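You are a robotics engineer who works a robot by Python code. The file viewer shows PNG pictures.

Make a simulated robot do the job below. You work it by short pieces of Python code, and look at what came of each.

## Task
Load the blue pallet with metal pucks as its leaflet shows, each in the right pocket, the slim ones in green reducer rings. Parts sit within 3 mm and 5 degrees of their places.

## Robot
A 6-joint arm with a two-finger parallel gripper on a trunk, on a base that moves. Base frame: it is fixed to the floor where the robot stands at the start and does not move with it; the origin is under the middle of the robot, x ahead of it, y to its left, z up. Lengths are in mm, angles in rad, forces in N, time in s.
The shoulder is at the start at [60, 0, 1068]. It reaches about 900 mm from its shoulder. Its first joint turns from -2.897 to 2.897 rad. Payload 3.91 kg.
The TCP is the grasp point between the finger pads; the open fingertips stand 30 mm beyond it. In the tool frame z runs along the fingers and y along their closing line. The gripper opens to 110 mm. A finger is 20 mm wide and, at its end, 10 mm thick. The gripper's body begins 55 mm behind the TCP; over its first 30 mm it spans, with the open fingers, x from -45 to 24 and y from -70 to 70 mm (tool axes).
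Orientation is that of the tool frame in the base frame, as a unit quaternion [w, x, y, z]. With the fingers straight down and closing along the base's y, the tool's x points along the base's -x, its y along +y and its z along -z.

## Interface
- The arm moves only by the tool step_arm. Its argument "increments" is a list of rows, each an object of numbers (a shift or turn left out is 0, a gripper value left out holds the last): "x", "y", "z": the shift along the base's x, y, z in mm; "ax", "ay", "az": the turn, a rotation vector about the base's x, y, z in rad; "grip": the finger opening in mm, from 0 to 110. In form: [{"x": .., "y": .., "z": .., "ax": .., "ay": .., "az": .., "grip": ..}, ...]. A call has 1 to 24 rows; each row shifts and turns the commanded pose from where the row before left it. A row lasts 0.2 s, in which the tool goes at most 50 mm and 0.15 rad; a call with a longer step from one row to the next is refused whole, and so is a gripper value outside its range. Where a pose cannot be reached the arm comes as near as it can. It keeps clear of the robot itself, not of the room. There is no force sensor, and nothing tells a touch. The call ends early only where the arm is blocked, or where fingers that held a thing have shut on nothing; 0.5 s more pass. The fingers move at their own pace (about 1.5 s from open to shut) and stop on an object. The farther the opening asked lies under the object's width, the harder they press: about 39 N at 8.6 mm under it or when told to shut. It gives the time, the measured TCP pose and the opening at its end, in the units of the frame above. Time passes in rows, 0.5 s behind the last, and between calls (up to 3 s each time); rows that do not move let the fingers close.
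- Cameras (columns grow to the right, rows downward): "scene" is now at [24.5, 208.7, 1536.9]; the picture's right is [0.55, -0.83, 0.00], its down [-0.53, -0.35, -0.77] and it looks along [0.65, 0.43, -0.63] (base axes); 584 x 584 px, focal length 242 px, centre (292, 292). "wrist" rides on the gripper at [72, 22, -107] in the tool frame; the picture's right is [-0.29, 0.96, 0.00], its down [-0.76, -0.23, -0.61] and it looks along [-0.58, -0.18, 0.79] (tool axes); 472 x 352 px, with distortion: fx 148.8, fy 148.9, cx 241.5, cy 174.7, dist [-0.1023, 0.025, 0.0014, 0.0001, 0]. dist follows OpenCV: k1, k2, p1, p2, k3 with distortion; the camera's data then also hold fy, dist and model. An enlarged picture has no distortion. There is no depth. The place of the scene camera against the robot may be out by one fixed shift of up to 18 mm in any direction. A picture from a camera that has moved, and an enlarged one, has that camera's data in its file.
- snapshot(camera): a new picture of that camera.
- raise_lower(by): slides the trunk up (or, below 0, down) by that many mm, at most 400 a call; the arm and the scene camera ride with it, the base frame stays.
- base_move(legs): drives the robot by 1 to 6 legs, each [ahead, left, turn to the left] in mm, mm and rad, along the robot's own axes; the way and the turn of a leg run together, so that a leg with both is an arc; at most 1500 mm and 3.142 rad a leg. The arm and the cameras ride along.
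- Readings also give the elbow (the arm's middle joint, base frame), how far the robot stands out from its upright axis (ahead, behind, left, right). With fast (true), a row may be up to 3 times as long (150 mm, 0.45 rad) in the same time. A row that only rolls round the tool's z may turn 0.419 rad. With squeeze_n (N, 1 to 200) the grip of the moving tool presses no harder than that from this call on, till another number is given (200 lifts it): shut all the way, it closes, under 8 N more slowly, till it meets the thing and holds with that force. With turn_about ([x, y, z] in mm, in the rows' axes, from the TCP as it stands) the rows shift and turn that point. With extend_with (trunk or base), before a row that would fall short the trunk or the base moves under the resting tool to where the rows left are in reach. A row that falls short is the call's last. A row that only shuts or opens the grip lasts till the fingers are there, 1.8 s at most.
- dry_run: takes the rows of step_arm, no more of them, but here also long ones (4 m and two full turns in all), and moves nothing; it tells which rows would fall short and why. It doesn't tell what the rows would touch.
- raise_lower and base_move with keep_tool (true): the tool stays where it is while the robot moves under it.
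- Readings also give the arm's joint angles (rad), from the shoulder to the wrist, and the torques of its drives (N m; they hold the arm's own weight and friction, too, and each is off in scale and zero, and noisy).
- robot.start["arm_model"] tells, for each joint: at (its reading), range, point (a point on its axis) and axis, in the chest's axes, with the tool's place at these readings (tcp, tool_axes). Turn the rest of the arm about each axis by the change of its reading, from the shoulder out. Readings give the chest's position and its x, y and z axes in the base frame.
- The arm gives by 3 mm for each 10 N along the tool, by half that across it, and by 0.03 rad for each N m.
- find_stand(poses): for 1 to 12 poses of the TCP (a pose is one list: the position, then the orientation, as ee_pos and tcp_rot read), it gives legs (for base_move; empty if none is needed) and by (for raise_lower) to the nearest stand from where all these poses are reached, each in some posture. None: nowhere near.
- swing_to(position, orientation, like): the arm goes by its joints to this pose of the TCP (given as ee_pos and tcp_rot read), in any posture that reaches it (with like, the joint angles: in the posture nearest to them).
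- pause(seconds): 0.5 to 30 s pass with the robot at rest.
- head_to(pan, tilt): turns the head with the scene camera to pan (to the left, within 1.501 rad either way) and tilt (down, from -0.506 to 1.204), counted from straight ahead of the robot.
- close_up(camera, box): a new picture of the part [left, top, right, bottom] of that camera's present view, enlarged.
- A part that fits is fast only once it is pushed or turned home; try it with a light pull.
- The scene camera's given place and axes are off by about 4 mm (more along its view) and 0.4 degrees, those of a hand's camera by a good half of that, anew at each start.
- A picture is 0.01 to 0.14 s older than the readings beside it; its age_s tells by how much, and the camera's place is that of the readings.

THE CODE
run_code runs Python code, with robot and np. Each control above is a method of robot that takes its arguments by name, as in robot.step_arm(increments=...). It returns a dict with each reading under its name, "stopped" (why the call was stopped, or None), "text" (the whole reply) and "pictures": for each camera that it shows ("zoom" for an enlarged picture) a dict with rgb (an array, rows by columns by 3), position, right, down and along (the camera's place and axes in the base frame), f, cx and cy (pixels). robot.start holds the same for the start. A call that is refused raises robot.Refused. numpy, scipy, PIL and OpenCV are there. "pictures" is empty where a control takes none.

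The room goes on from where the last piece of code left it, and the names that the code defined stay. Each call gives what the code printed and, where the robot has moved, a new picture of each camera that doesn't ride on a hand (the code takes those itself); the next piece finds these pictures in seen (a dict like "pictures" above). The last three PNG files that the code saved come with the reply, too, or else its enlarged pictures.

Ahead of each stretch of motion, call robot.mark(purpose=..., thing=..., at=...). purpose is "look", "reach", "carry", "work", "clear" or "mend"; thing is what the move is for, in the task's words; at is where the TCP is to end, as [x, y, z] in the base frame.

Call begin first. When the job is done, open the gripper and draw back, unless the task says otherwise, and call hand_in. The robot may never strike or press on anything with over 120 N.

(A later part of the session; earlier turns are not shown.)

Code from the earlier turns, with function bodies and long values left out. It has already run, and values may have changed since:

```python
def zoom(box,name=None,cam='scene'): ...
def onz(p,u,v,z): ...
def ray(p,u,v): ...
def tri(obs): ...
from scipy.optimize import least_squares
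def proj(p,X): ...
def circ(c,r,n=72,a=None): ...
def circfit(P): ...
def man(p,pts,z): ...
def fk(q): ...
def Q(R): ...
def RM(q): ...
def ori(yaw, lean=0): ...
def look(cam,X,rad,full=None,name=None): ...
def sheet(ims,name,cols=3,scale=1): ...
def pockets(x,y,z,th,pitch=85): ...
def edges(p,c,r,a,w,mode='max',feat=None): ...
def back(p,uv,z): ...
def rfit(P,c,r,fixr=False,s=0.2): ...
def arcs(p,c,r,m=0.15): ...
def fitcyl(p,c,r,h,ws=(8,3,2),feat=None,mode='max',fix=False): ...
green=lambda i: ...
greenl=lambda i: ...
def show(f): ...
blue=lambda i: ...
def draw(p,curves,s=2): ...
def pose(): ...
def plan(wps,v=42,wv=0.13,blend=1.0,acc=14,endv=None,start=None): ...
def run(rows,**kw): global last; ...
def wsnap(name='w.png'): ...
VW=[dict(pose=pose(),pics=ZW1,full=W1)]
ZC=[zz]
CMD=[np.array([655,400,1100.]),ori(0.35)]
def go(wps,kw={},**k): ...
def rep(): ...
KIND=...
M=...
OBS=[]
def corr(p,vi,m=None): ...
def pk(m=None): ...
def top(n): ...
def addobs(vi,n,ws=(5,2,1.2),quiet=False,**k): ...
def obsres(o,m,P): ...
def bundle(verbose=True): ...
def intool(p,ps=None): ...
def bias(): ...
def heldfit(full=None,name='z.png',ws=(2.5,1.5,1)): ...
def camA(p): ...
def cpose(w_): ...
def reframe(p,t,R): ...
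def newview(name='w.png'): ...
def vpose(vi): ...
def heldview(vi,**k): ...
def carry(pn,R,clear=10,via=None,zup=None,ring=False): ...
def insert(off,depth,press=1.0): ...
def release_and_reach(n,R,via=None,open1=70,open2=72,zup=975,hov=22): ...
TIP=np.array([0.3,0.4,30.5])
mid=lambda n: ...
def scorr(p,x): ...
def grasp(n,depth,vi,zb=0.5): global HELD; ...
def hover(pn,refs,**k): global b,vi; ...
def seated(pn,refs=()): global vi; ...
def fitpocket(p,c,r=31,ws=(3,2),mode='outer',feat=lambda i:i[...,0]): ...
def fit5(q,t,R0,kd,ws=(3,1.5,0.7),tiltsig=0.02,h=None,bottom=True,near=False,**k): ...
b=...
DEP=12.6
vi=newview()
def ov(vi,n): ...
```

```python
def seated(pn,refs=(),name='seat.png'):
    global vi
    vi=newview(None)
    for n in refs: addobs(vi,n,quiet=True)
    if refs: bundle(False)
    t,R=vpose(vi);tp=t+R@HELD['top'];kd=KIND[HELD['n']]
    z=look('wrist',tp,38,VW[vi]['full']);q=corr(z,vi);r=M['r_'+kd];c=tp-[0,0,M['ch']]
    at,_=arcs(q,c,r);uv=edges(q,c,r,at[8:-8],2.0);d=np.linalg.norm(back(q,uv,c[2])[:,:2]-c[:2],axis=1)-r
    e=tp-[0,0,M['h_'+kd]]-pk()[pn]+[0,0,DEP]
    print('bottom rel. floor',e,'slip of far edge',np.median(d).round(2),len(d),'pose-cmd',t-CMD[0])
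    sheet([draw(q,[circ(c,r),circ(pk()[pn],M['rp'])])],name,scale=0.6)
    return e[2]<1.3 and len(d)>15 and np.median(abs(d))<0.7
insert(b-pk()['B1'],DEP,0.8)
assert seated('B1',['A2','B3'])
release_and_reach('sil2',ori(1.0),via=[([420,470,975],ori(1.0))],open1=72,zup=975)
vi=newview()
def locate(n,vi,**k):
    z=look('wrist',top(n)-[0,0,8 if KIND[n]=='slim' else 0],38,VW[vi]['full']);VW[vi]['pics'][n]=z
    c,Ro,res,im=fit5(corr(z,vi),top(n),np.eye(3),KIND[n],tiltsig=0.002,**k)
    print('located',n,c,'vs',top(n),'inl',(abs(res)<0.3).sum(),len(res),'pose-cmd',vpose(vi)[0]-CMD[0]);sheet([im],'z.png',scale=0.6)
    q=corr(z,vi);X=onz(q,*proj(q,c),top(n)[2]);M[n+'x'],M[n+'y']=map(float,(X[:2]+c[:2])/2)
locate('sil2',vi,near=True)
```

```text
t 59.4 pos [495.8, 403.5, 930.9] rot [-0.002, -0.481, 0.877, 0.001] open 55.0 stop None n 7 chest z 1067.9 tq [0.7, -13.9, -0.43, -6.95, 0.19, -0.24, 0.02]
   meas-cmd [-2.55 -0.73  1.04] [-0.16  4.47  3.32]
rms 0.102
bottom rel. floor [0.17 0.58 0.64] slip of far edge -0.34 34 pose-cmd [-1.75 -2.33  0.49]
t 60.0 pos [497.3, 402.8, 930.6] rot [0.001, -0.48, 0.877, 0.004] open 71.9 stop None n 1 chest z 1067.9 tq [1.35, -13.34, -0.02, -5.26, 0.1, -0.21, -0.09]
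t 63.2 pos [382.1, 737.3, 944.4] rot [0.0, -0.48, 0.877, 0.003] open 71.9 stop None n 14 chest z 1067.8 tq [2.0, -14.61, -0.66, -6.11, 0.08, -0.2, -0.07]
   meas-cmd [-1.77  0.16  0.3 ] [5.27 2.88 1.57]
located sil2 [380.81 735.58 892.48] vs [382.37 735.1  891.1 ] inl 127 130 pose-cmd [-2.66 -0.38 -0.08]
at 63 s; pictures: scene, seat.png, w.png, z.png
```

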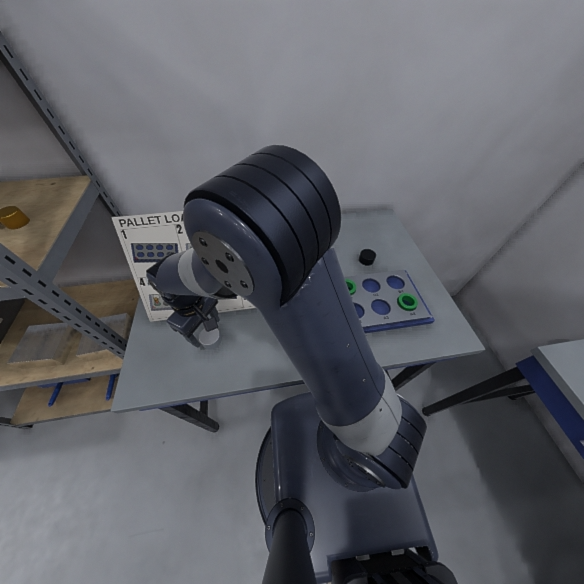

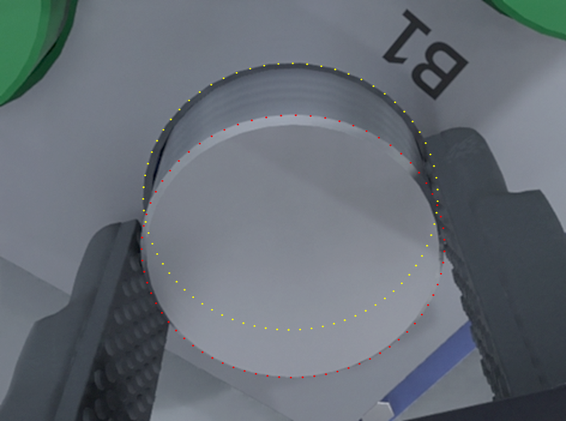

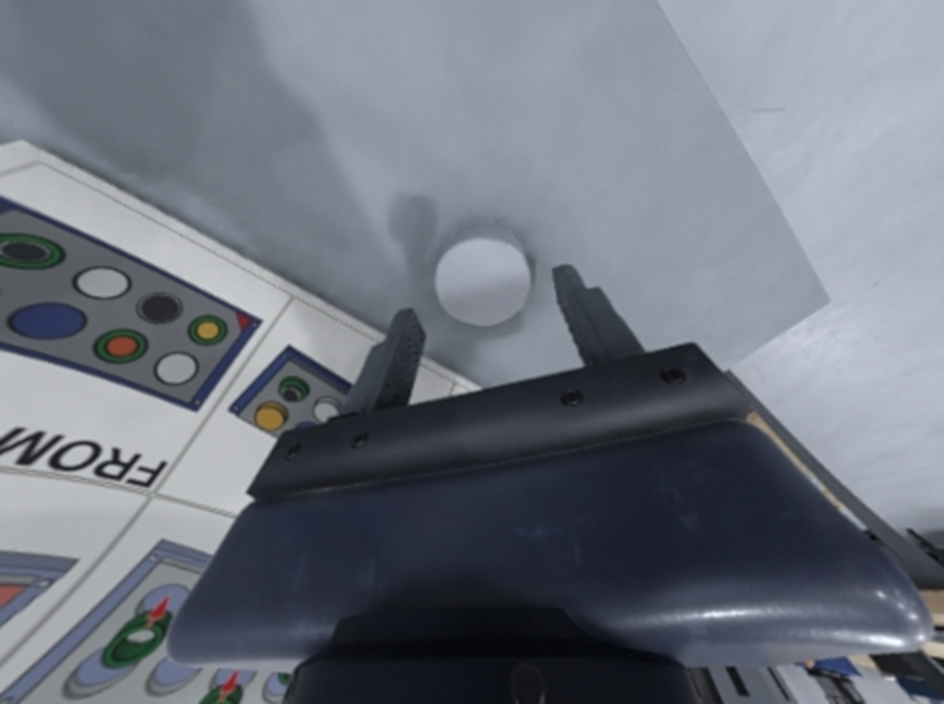

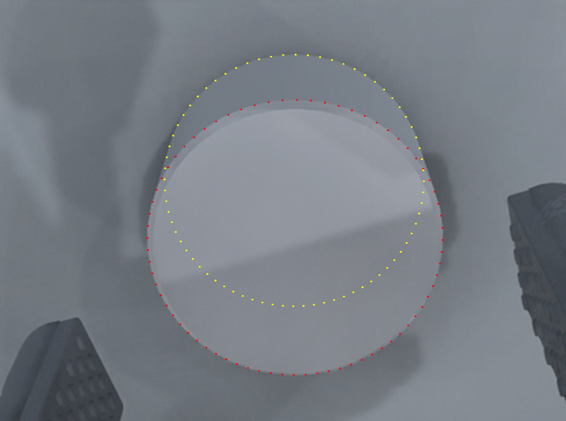

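```python
VS2=vi
im0=grasp('sil2',14,vi)
assert 13.5<HELD['top'][2]<20
BIAS=np.array([-1.4,-2.2,-0.5])
carry('A3',ori(0.85),zup=982,clear=12)
hover('A3',['A2','B3','B4'],near=True)
```

```text
t 64.6 pos [382.4, 735.2, 908.0] rot [0.0, -0.48, 0.877, 0.003] open 71.9 stop None n 5 chest z 1067.8 tq [1.63, -14.62, -0.23, -5.93, 0.02, -0.2, -0.07]
   tgt err [0.62 0.07 0.38]
t 66.0 pos [382.0, 735.7, 907.4] rot [-0.001, -0.479, 0.878, 0.001] open 55.2 stop None n 1 chest z 1067.8 tq [1.02, -15.29, -0.42, -5.54, 0.02, -0.13, 0.01]
   expected [ 1.07  1.1  15.59] pose-cmd [-1.66  0.01 -1.2 ]
held top(tool) [ 0.78  0.36 15.48] tilt [-0.74 -1.33] bottom [381.86 735.68 859.47] inl 82 90 sd 0.055
t 69.9 pos [424.4, 234.7, 954.6] rot [0.001, -0.414, 0.91, 0.004] open 55.2 stop None n 18 chest z 1068.0 tq [0.97, -12.74, -0.26, -6.26, 0.06, -0.17, -0.01]
   meas-cmd [-1.94 -1.2   1.25] [8.11 1.48 3.92]
20 A2 [419.82 315.36 893.63] 59.44 63 0.09 
20 B3 [504.21 236.68 893.63] 59.58 41 0.16 REJ
20 B4 [511.39 157.17 893.63] 59.7 89 0.06 
rms 0.101
held top(tool) [ 0.61  0.13 15.75] tilt [-1.8  -0.12] bottom [424.44 234.   907.03] inl 111 130 sd 0.075
off [ 0.06  0.63 13.32] pose-cmd [-1.47 -1.6   1.15]
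own rim [0.02 0.12] 0.03 40
at 70 s; pictures: scene, w.png, z.png
```

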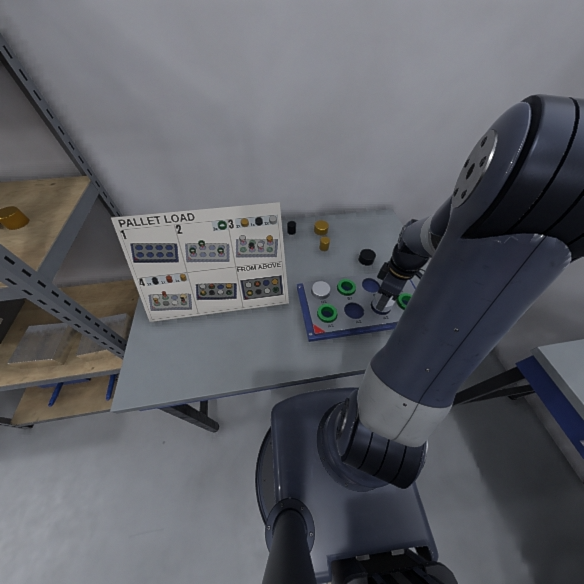

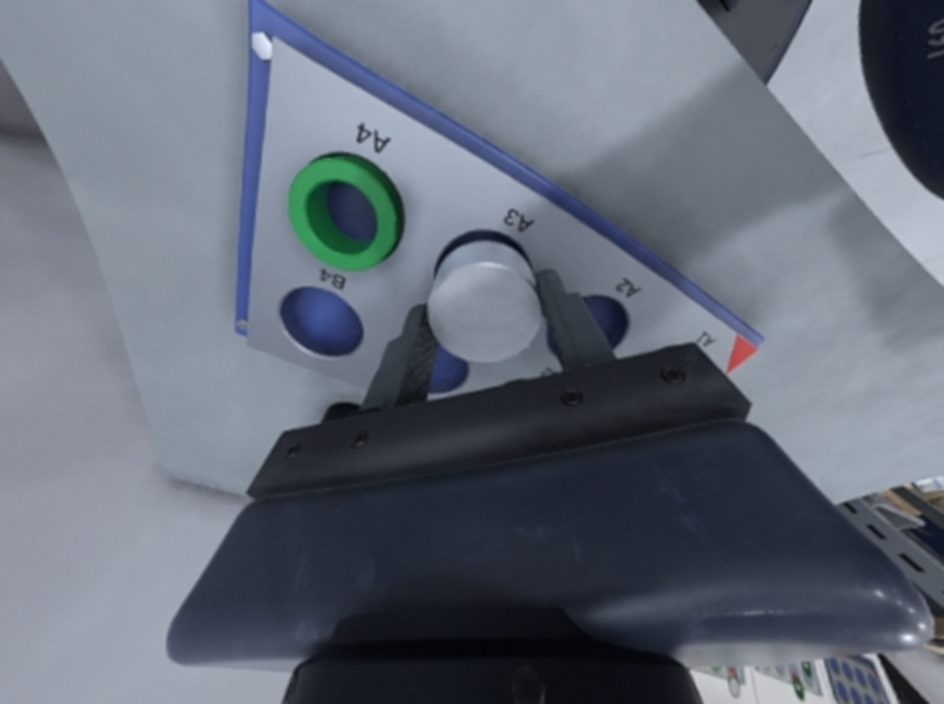

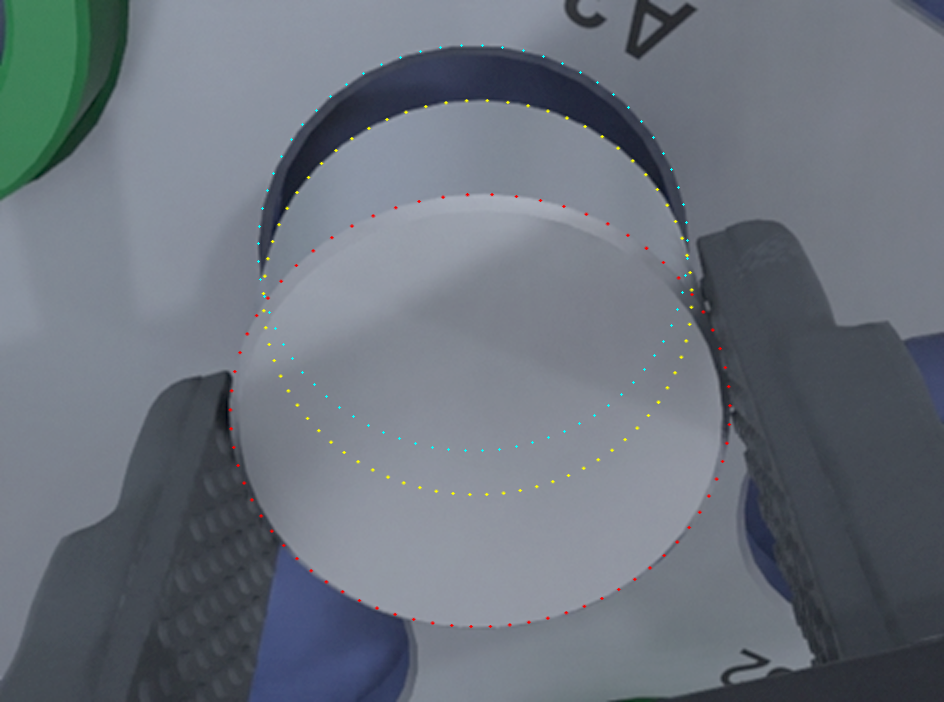

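```python
insert(b-pk()['A3'],DEP,0.8)
assert seated('A3',['A2','B4'])
BIAS=np.array([-1.6,-1.3,-0.3])
release_and_reach('blk',ori(0.7),open1=72,zup=975)
vi=newview();locate('blk',vi)
```

```text
t 71.5 pos [424.4, 235.5, 926.6] rot [0.001, -0.414, 0.91, 0.003] open 55.2 stop None n 7 chest z 1068.0 tq [0.54, -11.85, -0.33, -5.01, -0.05, -0.29, -0.02]
   meas-cmd [-1.88  0.24 -0.02] [6.29 0.65 3.92]
rms 0.1
bottom rel. floor [-0.18  0.22 -1.35] slip of far edge -0.05 34 pose-cmd [-1.55 -1.29  0.58]
t 72.1 pos [424.9, 235.6, 926.2] rot [0.001, -0.414, 0.91, 0.003] open 72.3 stop None n 1 chest z 1068.0 tq [1.57, -12.27, -0.34, -5.04, 0.14, -0.22, -0.01]
t 74.6 pos [643.7, 206.3, 944.4] rot [0.001, -0.343, 0.939, 0.001] open 72.3 stop None n 11 chest z 1068.0 tq [0.82, -20.72, -0.18, -6.96, 0.04, -0.2, 0.07]
   meas-cmd [-1.78 -1.6   0.39] [ 2.57 -1.19  0.45]
located blk [643.18 206.64 891.1 ] vs [643.39 206.71 891.21] inl 87 90 pose-cmd [-1.6  -1.98 -1.26]
at 75 s; pictures: scene, seat.png, w.png, z.png
```

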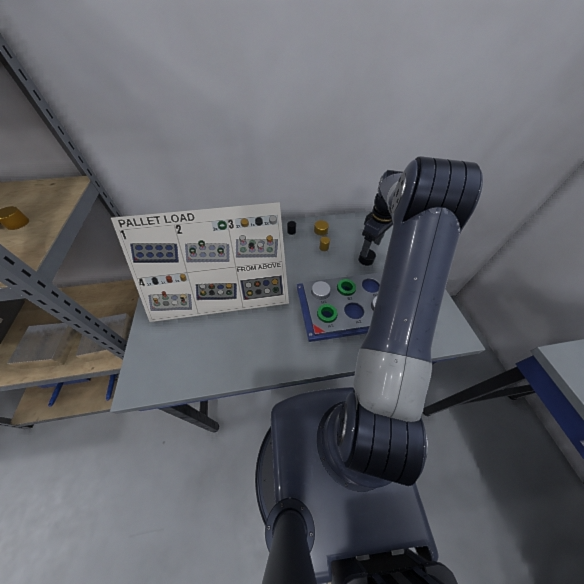

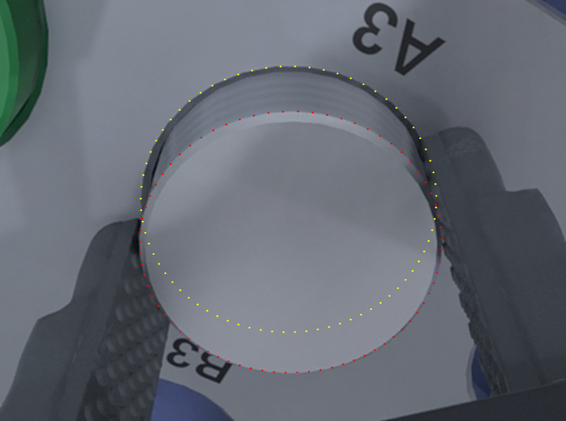

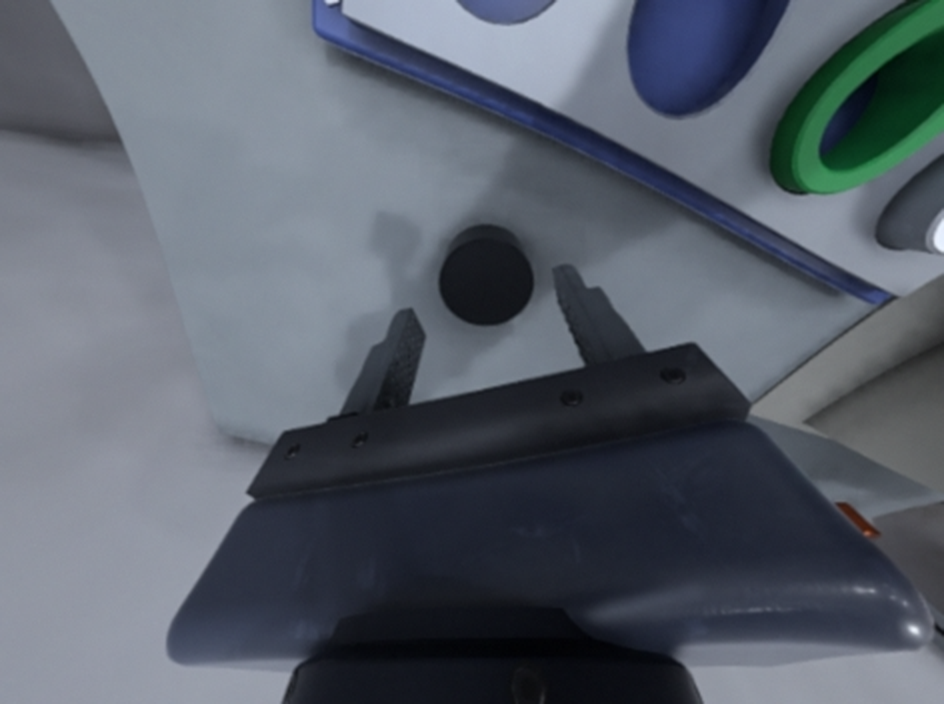

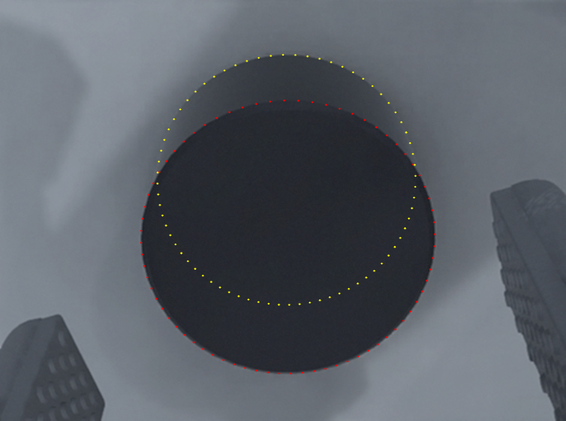

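```python
VB=vi
zc2=zoom([405,240,455,280],None,'wrist');zc3=zoom([370,120,472,290],None,'wrist')
print(onz(corr(VW[vi]['full'],vi),436,267,901))
sheet([zc2,zc3,ZC[0]],'z.png',2,scale=2)
```

```text
[764.24 873.76 901.  ]
at 75 s; pictures: z.png
```

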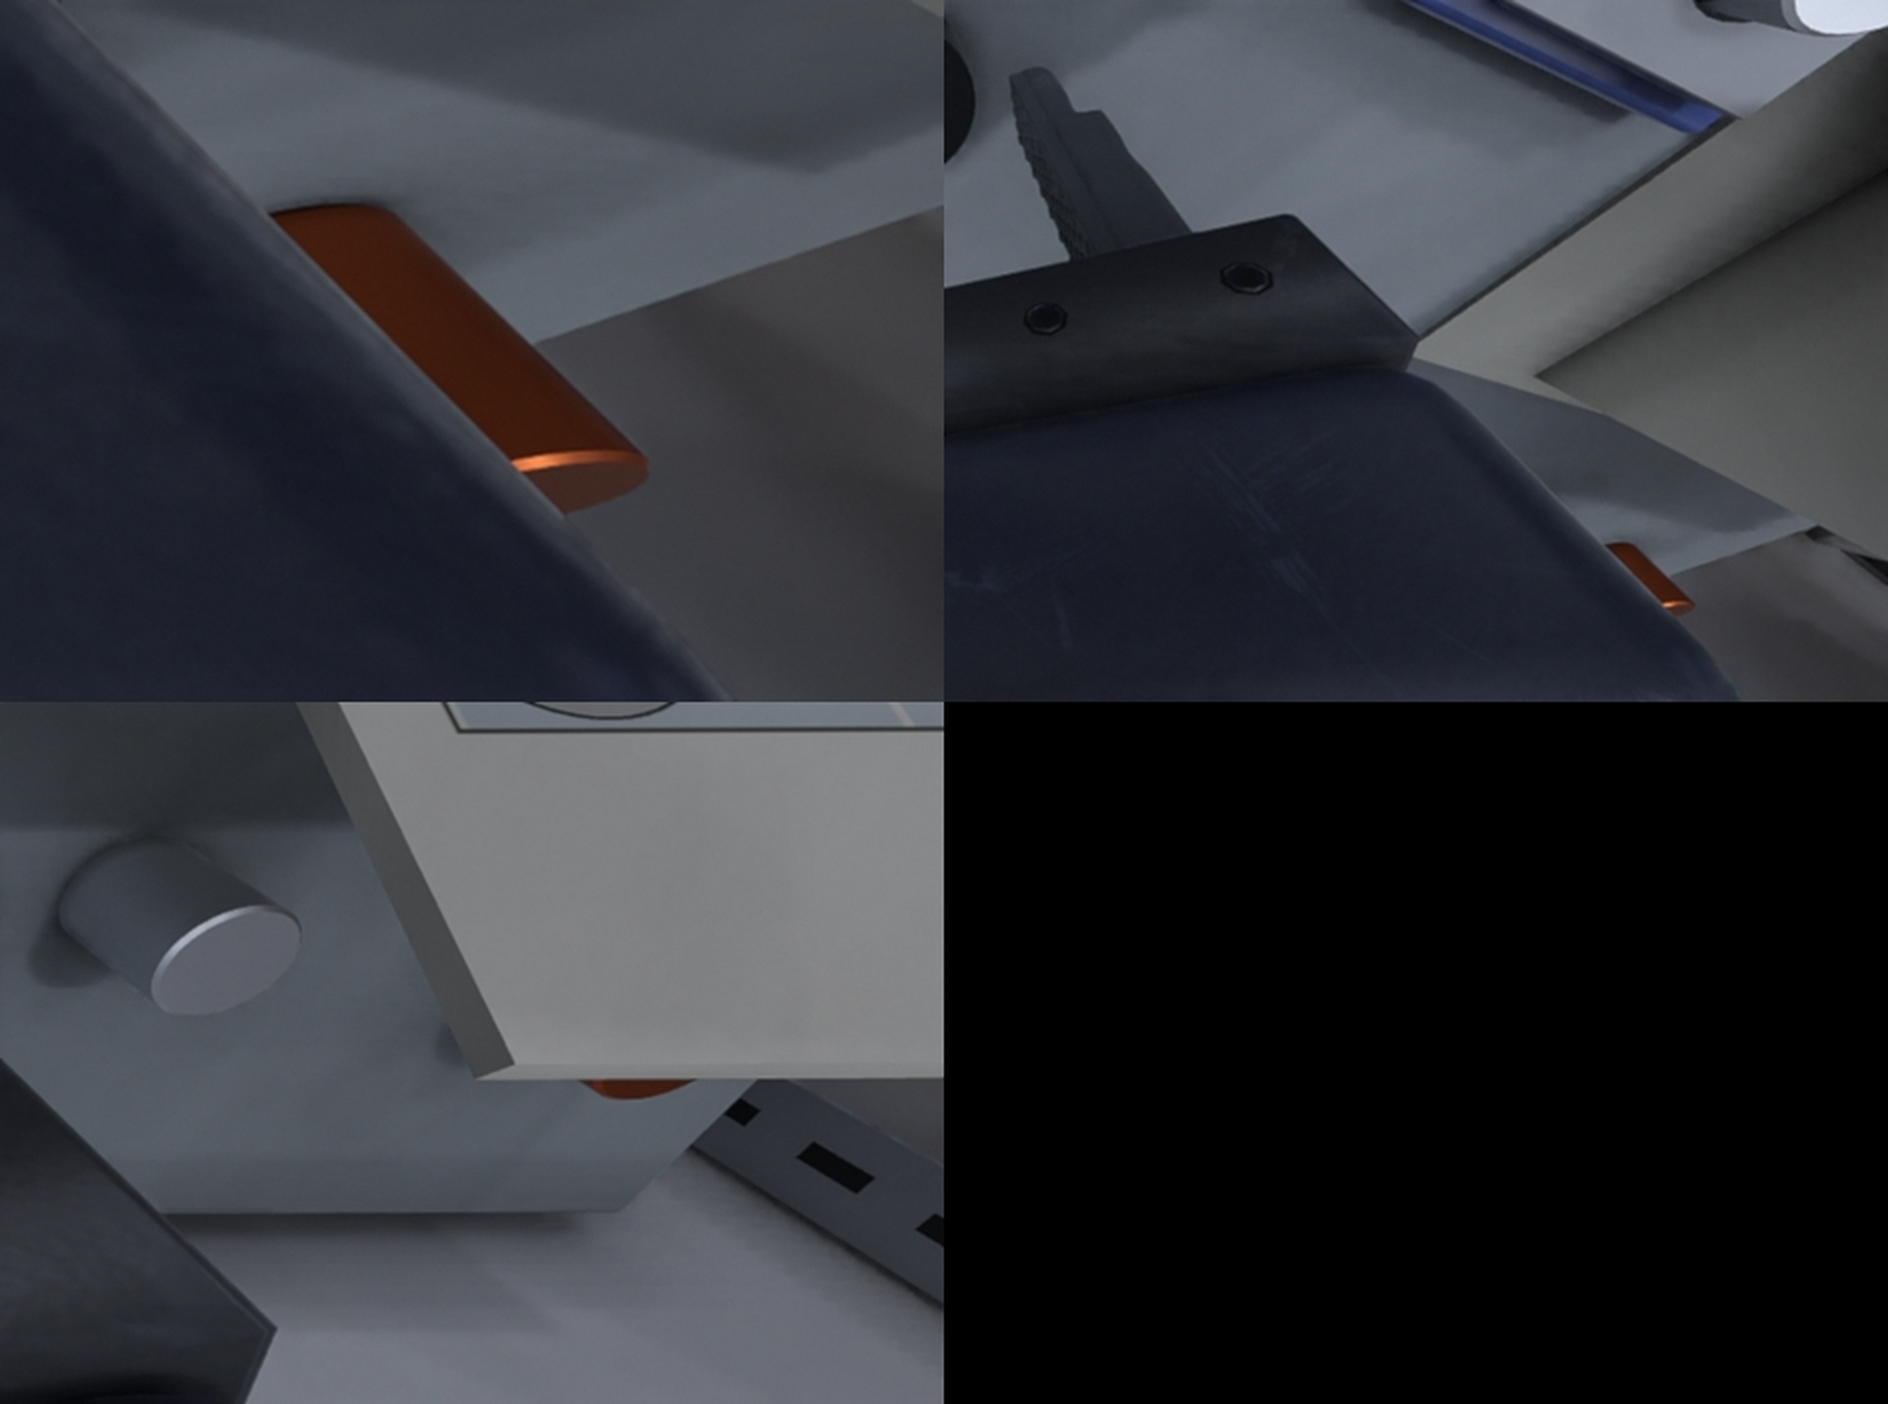

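```python
qa=corr(zc2,VB);qb=corr(ZC[0],1);zt_=M['zt']+M['h_slim']
print('scop',onz(qa,570/2,487/2,zt_),rfit(back(qb,np.array([[594,1085-702],[625,1099-702],[660,1094-702],[695,1080-702]])/2,zt_),[765,870],16.8,True))
print('ssil',onz(qb,230/2,(964-702)/2,zt_),'table corner',onz(qb,620/2,(1211-702)/2,M['zt']))
im0=grasp('blk',14,vi)
assert 13.5<HELD['top'][2]<20
BIAS=np.array([-1.4,-1.6,-1.5])
carry('A2',ori(0.7),zup=984,clear=12)
hover('A2',['B3','B4'])
```

```text
scop [769.53 882.46 901.41] (array([777.15, 890.1 ,  16.8 ]), array([ 1.67,  0.01, -0.09,  0.07]))
ssil [754.3  742.84 901.41] table corner [873.56 998.63 859.5 ]
t 75.9 pos [644.0, 208.3, 906.2] rot [0.001, -0.343, 0.939, 0.001] open 72.3 stop None n 5 chest z 1068.0 tq [1.15, -20.25, -0.32, -7.04, 0.03, -0.2, -0.05]
   tgt err [-0.28  0.87  0.02]
t 77.0 pos [644.0, 208.2, 906.5] rot [0.001, -0.343, 0.939, 0.001] open 55.3 stop None n 1 chest z 1068.0 tq [1.42, -20.94, -0.24, -7.06, 0.04, -0.3, -0.02]
   expected [ 0.61 -0.45 16.76] pose-cmd [-1.86 -1.14 -0.52]
held top(tool) [ 0.73  0.09 16.17] tilt [3.03 2.09] bottom [642.62 206.9  860.1 ] inl 88 89 sd 0.076
t 79.8 pos [418.5, 315.8, 954.6] rot [0.001, -0.343, 0.939, 0.001] open 55.3 stop None n 12 chest z 1068.0 tq [1.15, -11.92, -0.51, -7.08, 0.01, -0.06, -0.04]
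   meas-cmd [-3.07 -1.48 -0.46] [ 2.57 -1.19  0.45]
24 B3 [506.79 238.86 893.69] 59.5 88 0.05 
24 B4 [511.6  157.31 893.69] 59.57 89 0.07 
rms 0.099
held top(tool) [ 0.95 -0.01 15.97] tilt [ 3.55 -0.12] bottom [419.05 315.17 907.64] inl 84 90 sd 0.078
off [-0.6  -0.02 13.95] pose-cmd [-1.68 -1.54  0.27]
own rim [0.34 0.17] 0.03 40
at 80 s; pictures: scene, w.png, z.png
```

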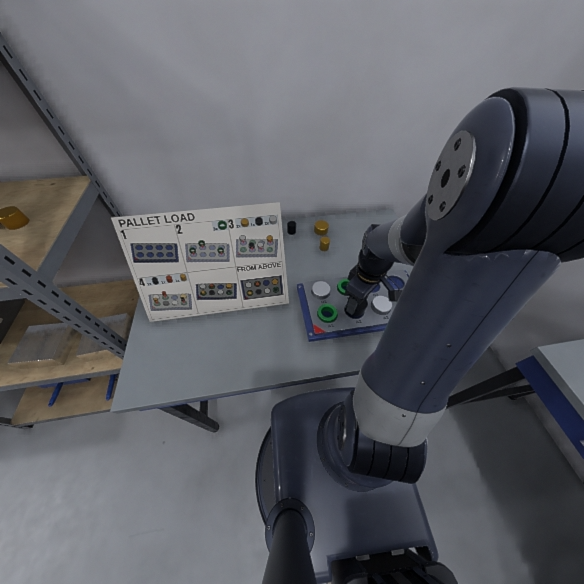

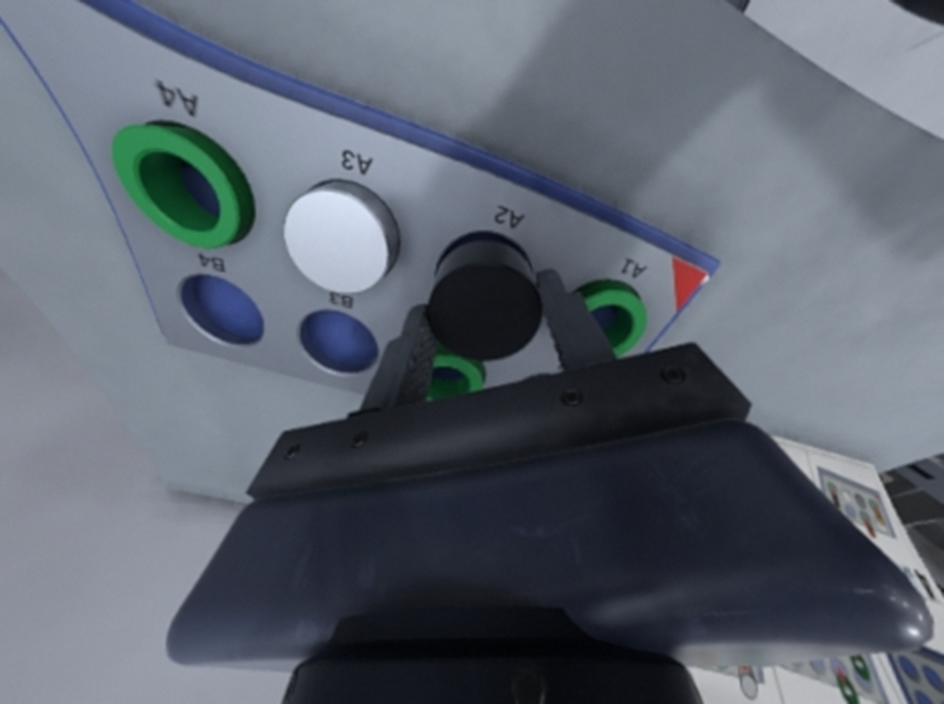

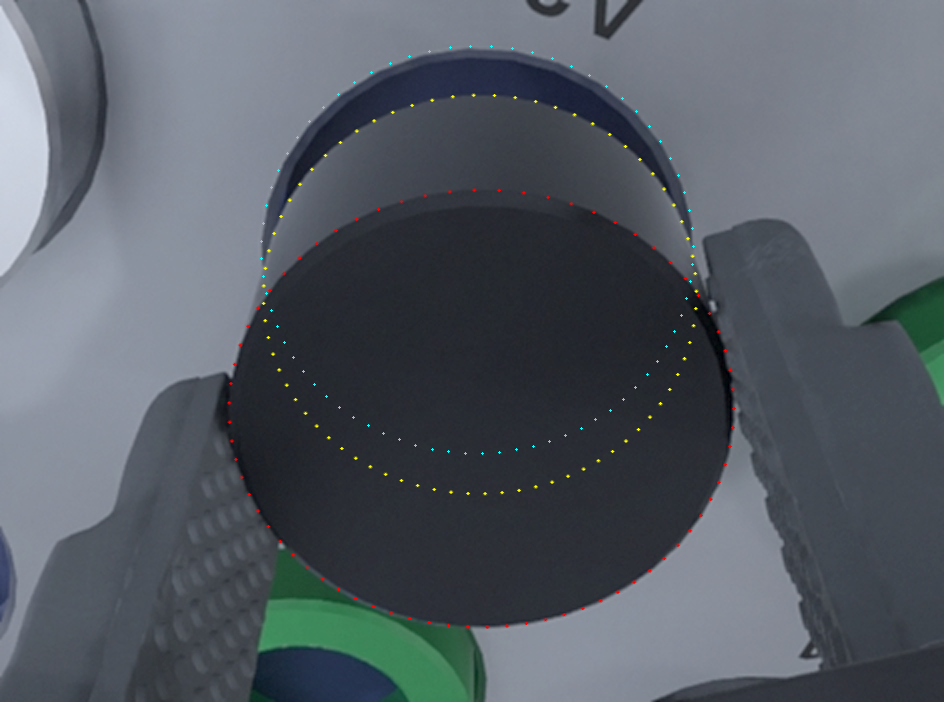

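```python
insert(b-pk()['A2']-[0.2,0.1,0.3],DEP,0.8)
assert seated('A2',['B3','B4'])
BIAS=np.array([-1.6,-1.3,-0.5])
Rb=ori(0.0,0.25);tg=top('bra')-Rb@TIP
dr=robot.dry_run(increments=plan([([CMD[0][0],CMD[0][1],975],CMD[1]),([tg[0],tg[1],985],Rb),(tg-[0,0,14],Rb)],start=tuple(CMD)))['text'];print(dr)
assert 'every row is in reach' in dr
release_and_reach('bra',Rb,open1=72,zup=975,hov=24)
vi=newview();locate('bra',vi)
```

```text
t 81.7 pos [420.2, 316.1, 929.0] rot [0.001, -0.343, 0.939, 0.001] open 55.3 stop None n 7 chest z 1067.9 tq [0.72, -13.11, -0.28, -6.12, -0.13, -0.23, 0.0]
   meas-cmd [-2.17 -1.3   0.99] [ 2.57 -1.19  0.45]
rms 0.098
bottom rel. floor [ 0.32 -0.06 -0.92] slip of far edge -0.05 34 pose-cmd [-1.82 -1.79 -0.09]
every row is in reach
t 82.2 pos [420.9, 317.0, 928.0] rot [0.001, -0.343, 0.939, 0.001] open 72.3 stop None n 1 chest z 1068.1 tq [1.16, -10.79, -0.2, -4.75, 0.04, -0.11, -0.02]
t 85.6 pos [809.3, 343.2, 945.0] rot [0.127, 0.0, 0.992, 0.001] open 72.3 stop None n 15 chest z 1068.1 tq [1.47, -23.8, -0.31, -8.32, 0.01, -0.4, -0.07]
   meas-cmd [-1.78  0.06 -0.35] [ 1.98 -4.66  0.25]
located bra [817.15 342.94 892.13] vs [816.73 342.24 891.23] inl 90 90 pose-cmd [-2.26 -0.38  0.16]
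at 86 s; pictures: scene, seat.png, w.png, z.png
```

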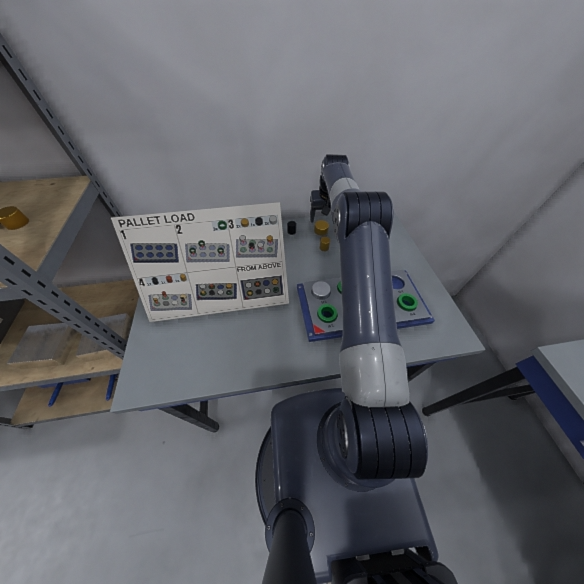

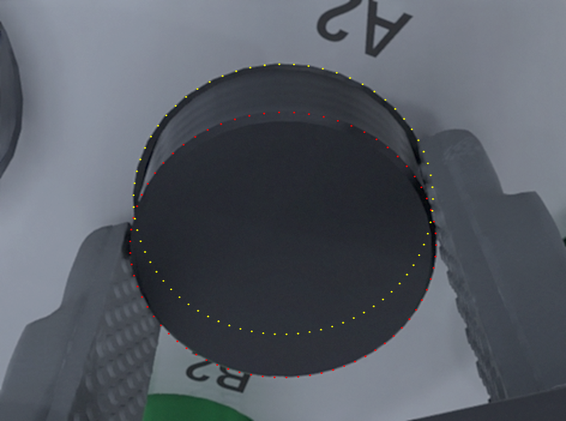

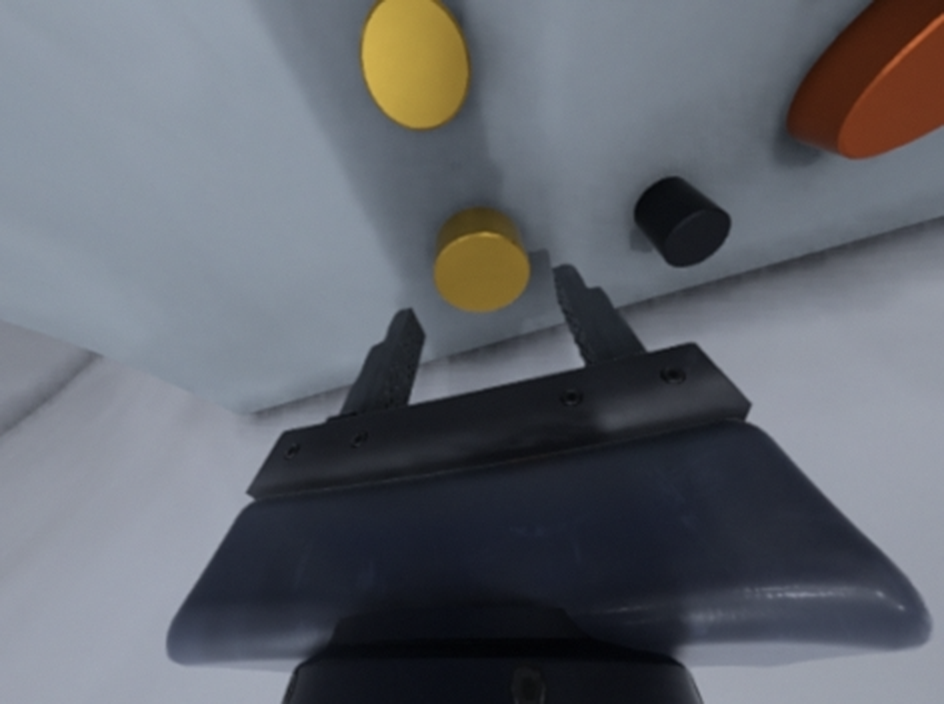

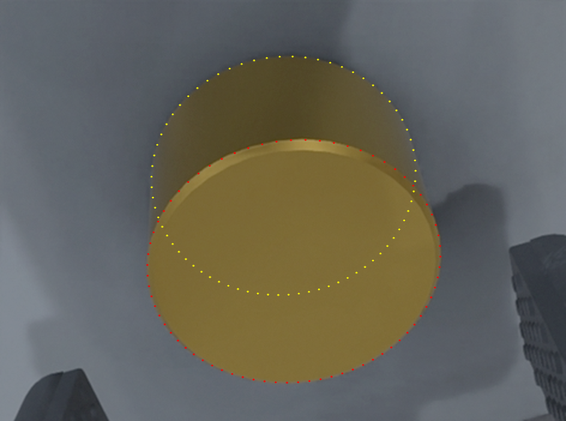

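```python
for n in ['bra','sblk']: addobs(vi,n,ws=(3,1.5,0.8))
bundle(False)
im0=grasp('bra',13,vi)
assert 15.5<HELD['top'][2]<21
BIAS=np.array([-1.6,-1.5,-0.5])
carry('B4',Rb,zup=986,clear=12)
hover('B4',['B3'],near=True)
```

```text
26 bra [817.8  342.82 890.21] d 56.14 h 29.74 sd 0.07 n 90 
26 sblk [823.19 460.54 900.39] d 35.93 h 40.04 sd 0.11 n 90 
rms 0.097
t 87.1 pos [810.7, 341.4, 909.4] rot [0.127, -0.001, 0.992, 0.001] open 72.3 stop None n 5 chest z 1068.1 tq [1.29, -24.07, -0.24, -8.44, 0.08, -0.35, -0.05]
   tgt err [ 0.93 -1.68 -0.24]
t 88.1 pos [810.6, 342.9, 909.8] rot [0.126, -0.001, 0.992, 0.001] open 55.2 stop None n 1 chest z 1068.1 tq [0.72, -23.83, -0.43, -8.89, 0.18, -0.27, -0.02]
   expected [-2.87  1.26 17.68] pose-cmd [-2.16 -1.56 -0.64]
held top(tool) [-1.99 -0.08 18.11] tilt [-1.14 -0.25] bottom [816.15 341.07 860.11] inl 83 90 sd 0.065
t 91.7 pos [504.4, 155.7, 955.0] rot [0.124, -0.002, 0.992, 0.002] open 55.2 stop None n 15 chest z 1067.5 tq [0.77, -17.55, -0.13, -9.13, 0.15, -0.45, 0.02]
   meas-cmd [-2.08 -2.16 -1.06] [3.47 1.29 4.47]
28 B3 [504.87 237.95 894.78] 59.54 88 0.05 
rms 0.097
held top(tool) [-2.09  0.08 19.73] tilt [1.92 0.68] bottom [512.18 155.02 906.08] inl 121 130 sd 0.056
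off [ 0.96 -1.35 12.98] pose-cmd [-1.16 -2.97  0.37]
own rim [-0.08  0.03] 0.03 21
at 92 s; pictures: scene, w.png, z.png
```

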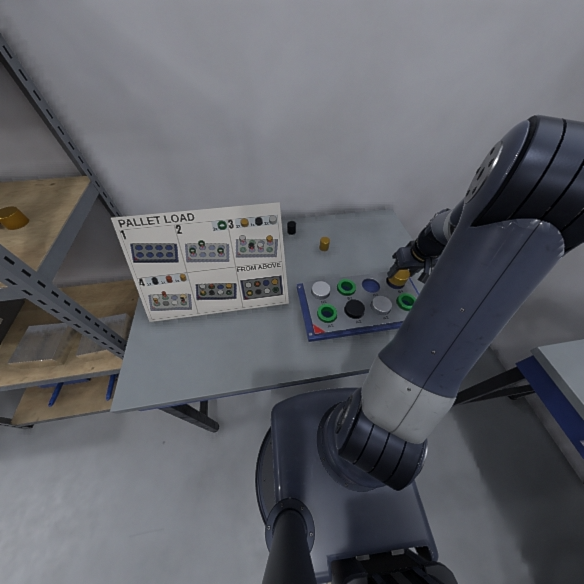

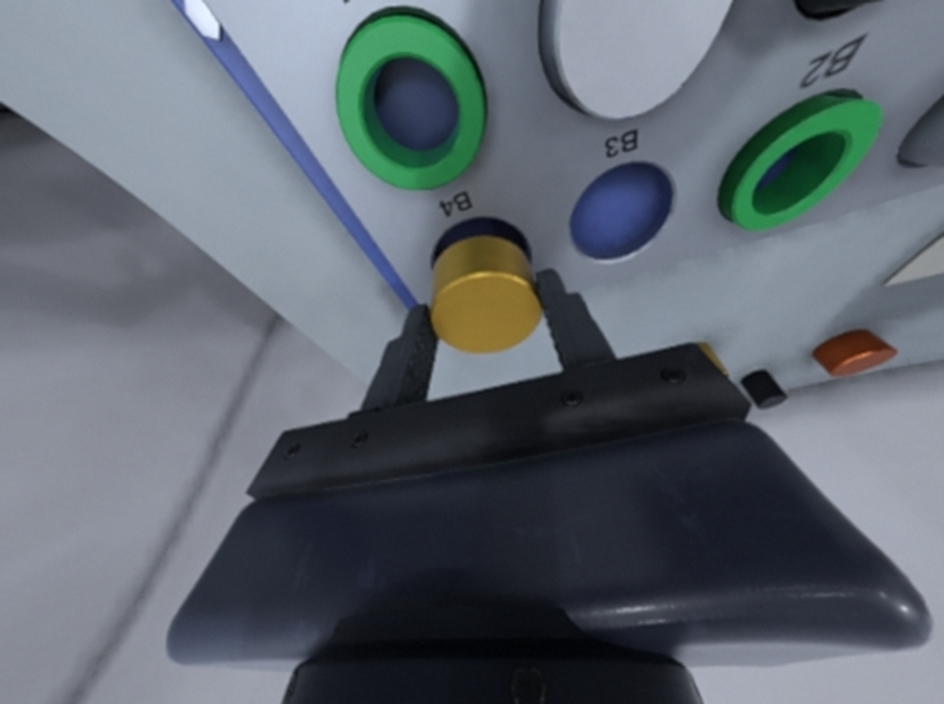

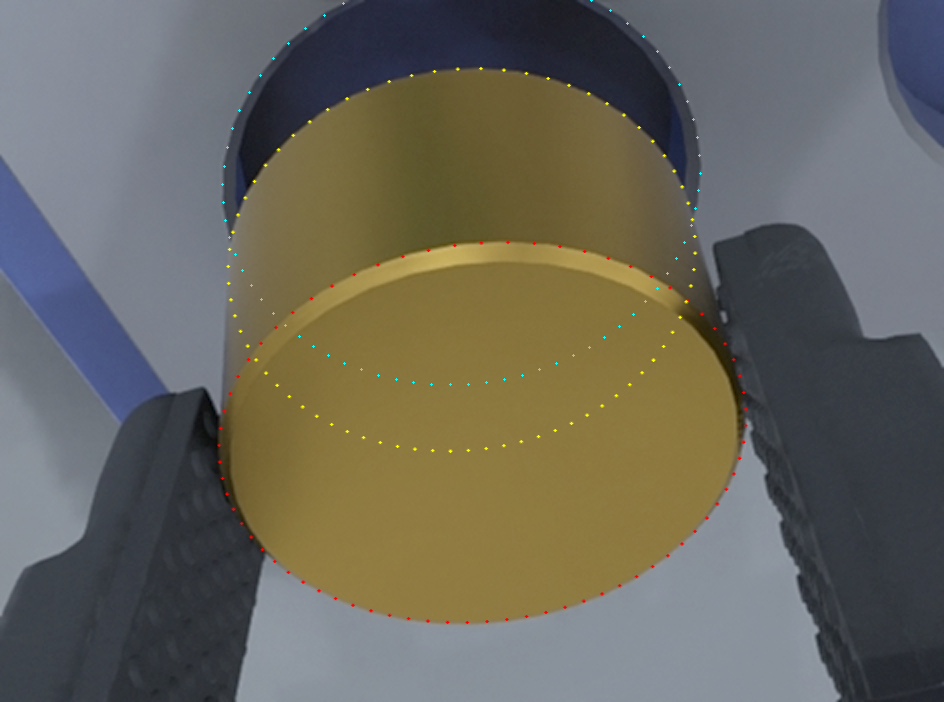

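```python
RING={}
def ringfit(pn,vi,z=None):
    t=RING.get(pn,pk()[pn]+[0,0,M['h_ring']-13.3]);z=z or look('wrist',t,38,VW[vi]['full'])
    c,Ro,res,im2=fit5(corr(z,vi),t,np.eye(3),'ring',ws=(1.5,0.8),bottom=False);print(pn,'ring top rel. pocket',c-pk()[pn],Ro[:2,2]*1000,np.median(abs(res)).round(3));return c
ringfit('A4',vi);ringfit('B2',vi)
b,im=heldview(vi,near=True)
insert(b-pk()['B4'],DEP,0.8)
assert seated('B4',['B3'])
BIAS=np.array([-1.9,-1.0,-0.3])
Rb=ori(0.0,0.27);tg=top('sblk')-Rb@TIP;via=[([760,385,980],Rb,54)]
dr=robot.dry_run(increments=plan([([CMD[0][0],CMD[0][1],975],CMD[1])]+via+[([tg[0],tg[1],985],Rb),(tg-[0,0,14],Rb)],start=tuple(CMD)))['text'];print(dr)
assert 'every row is in reach' in dr
release_and_reach('sblk',Rb,via=via,open1=72,open2=54,zup=978,hov=22)
vi=newview();locate('sblk',vi)
```

```text
A4 ring top rel. pocket [ 0.22  0.28 12.71] [-7.79  6.77] 0.06
B2 ring top rel. pocket [ 0.47 -0.26 11.63] [0.95 1.26] 0.033
held top(tool) [-2.11  0.08 19.75] tilt [2.04 0.39] bottom [512.19 155.03 906.06] inl 122 130 sd 0.058
t 93.3 pos [503.8, 157.3, 929.7] rot [0.125, -0.002, 0.992, 0.002] open 55.2 stop None n 7 chest z 1067.6 tq [0.93, -16.8, -0.27, -7.36, 0.23, -0.53, -0.05]
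   meas-cmd [-1.7 -1.9 -0. ] [ 3.47 -0.69  4.47]
rms 0.096
bottom rel. floor [ 0.12  0.34 -1.77] slip of far edge 0.47 34 pose-cmd [-1.08 -2.7  -0.25]
every row is in reach
t 94.0 pos [503.4, 157.1, 929.3] rot [0.125, -0.002, 0.992, 0.002] open 72.0 stop None n 1 chest z 1067.6 tq [1.17, -14.55, -0.19, -5.94, 0.06, -0.28, -0.04]
t 97.6 pos [815.0, 459.9, 952.0] rot [0.136, -0.002, 0.991, 0.0] open 54.1 stop None n 16 chest z 1068.1 tq [1.0, -24.07, -0.59, -8.25, -0.02, -0.44, -0.06]
   meas-cmd [-1.31 -0.12 -1.05] [-0.54 -2.77  3.96]
located sblk [820.89 459.95 901.22] vs [822.26 459.42 901.28] inl 90 90 pose-cmd [-1.84 -0.84  0.23]
at 98 s; pictures: scene, seat.png, w.png, z.png
```

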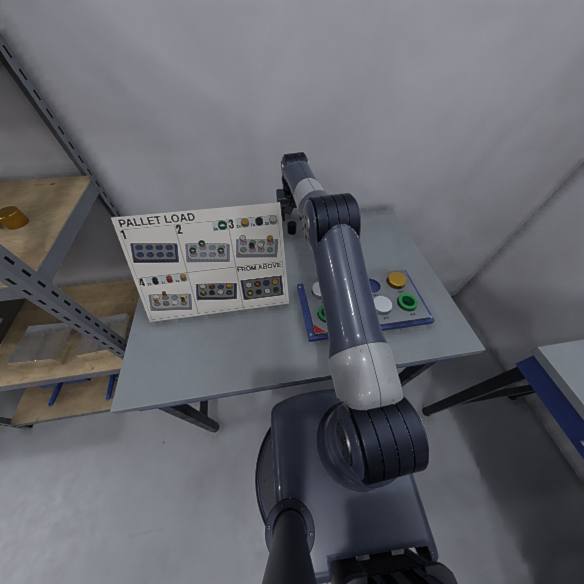

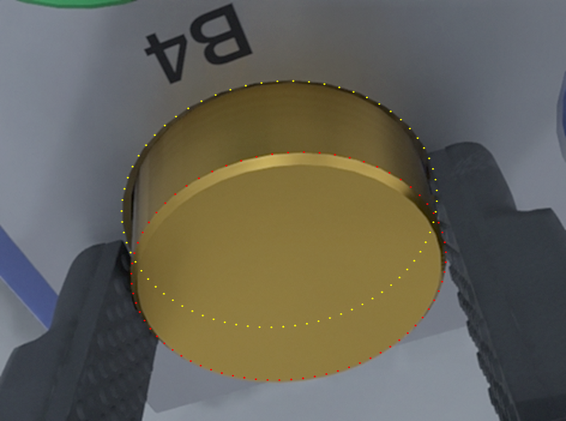

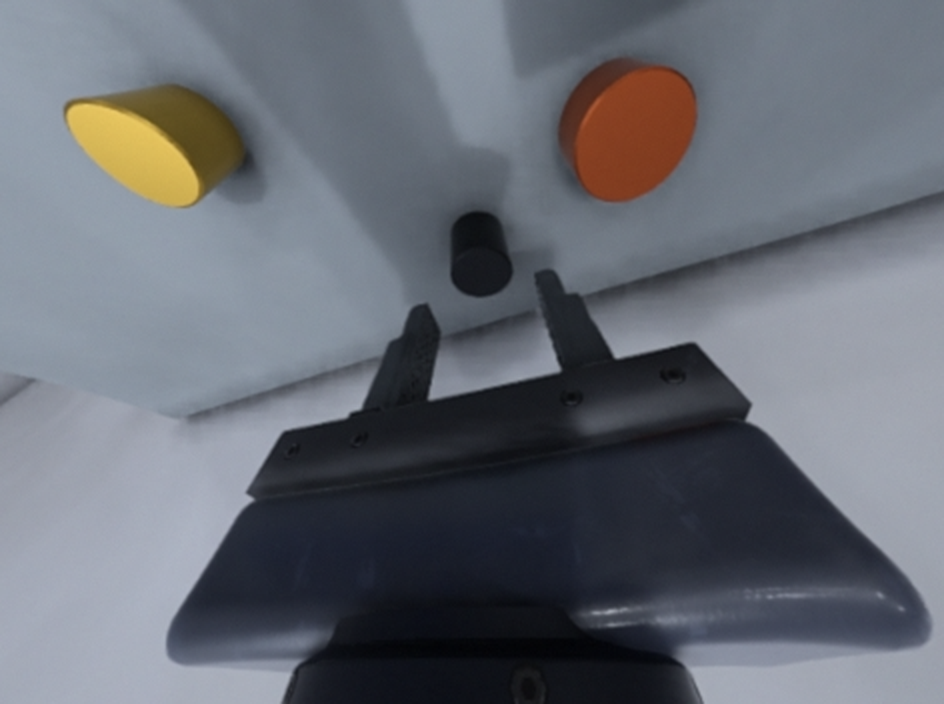

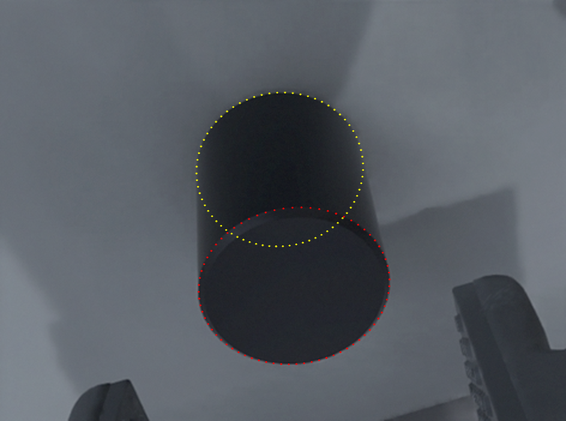

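```python
im0=grasp('sblk',11.5,vi)
assert 17<HELD['top'][2]<22.5
BIAS=np.array([-1.1,-2.2,0.])
carry('A4',Rb,zup=1000,clear=11,ring=True,via=[([740,385,1000],Rb)])
def hoverR(pn,refs,**k):
    global vi,b,rc
    vi=newview()
    for n in refs: addobs(vi,n)
    if refs: bundle(False)
    b,im=heldview(vi,**k)
    t=pk()[pn]+[0,0,12.3];z=look('wrist',t+[0,0,8],38,VW[vi]['full']);q=corr(z,vi);x=t.copy()
    d=t[:2]-q['position'][:2];a0=np.arctan2(d[1],d[0])+np.pi;A=a0+np.linspace(-1.45,1.45,50)
    for w in (1.8,0.9,0.5):
        uo=edges(q,x-[0,0,M['ch']],M['r_ring'],A,w)
        up=edges(q,[x[0],x[1],x[2]-12.3],M['rp'],A,w,'outer',lambda i:i[...,0])
        f=lambda x:np.r_[np.linalg.norm(back(q,uo,x[2]-M['ch'])[:,:2]-x[:2],axis=1)-M['r_ring'],np.repeat((x[2]-t[2])*0.05,8)]
        x=least_squares(f,x,loss='cauchy',f_scale=0.15).x
    ui=edges(q,x,19.6,A,0.7);xi,ri=rfit(back(q,ui,x[2]),x,19.6)
    xp,_=rfit(back(q,up,x[2]-12.3),x,M['rp'],True)
    rc=x;print('ring top',x,'rel model',x-t,'res',np.median(abs(f(x))).round(3),'bore',xi-[x[0],x[1],0],'pocket',xp[:2]-x[:2],'| off',b-x,'pose-cmd',vpose(vi)[0]-CMD[0])
    sheet([im,draw(q,[circ(x-[0,0,M['ch']],M['r_ring']),circ(x,19.6)])],'z.png')
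hoverR('A4',['B3'])
```

```text
t 98.6 pos [813.1, 459.2, 918.5] rot [0.136, -0.001, 0.991, 0.0] open 54.1 stop None n 4 chest z 1068.1 tq [0.69, -24.03, -0.24, -8.35, 0.0, -0.4, -0.01]
   tgt err [ 1.75  0.41 -0.21]
t 99.4 pos [813.0, 459.0, 918.7] rot [0.135, -0.001, 0.991, -0.001] open 35.0 stop None n 1 chest z 1068.1 tq [-0.02, -23.73, -0.33, -8.72, 0.11, -0.38, 0.0]
   expected [-1.17  0.29 18.85] pose-cmd [-0.14 -0.64 -0.15]
held top(tool) [-3.52 -0.13 19.18] tilt [-0.59 -2.26] bottom [823.25 459.63 859.69] inl 83 90 sd 0.102
t 103.6 pos [418.5, 154.6, 977.3] rot [0.135, -0.002, 0.991, 0.0] open 35.0 stop None n 18 chest z 1066.9 tq [1.07, -12.21, -0.14, -6.79, 0.26, -0.42, -0.01]
   meas-cmd [-3.5   0.79  0.49] [-0.54 -0.79  3.96]
32 B3 [503.52 237.89 893.45] 59.04 33 0.16 REJ
rms 0.096
held top(tool) [-3.5  -0.01 19.15] tilt [ 1.68 -3.48] bottom [428.26 153.43 917.84] inl 87 90 sd 0.07
ring top [429.84 152.16 906.29] rel model [0.44 0.68 0.54] res 0.029 bore [ 0.12 -0.   19.57] pocket [-0.3   0.15] | off [-1.59  1.27 11.55] pose-cmd [-2.13 -0.52  0.46]
at 104 s; pictures: scene, w.png, z.png
```

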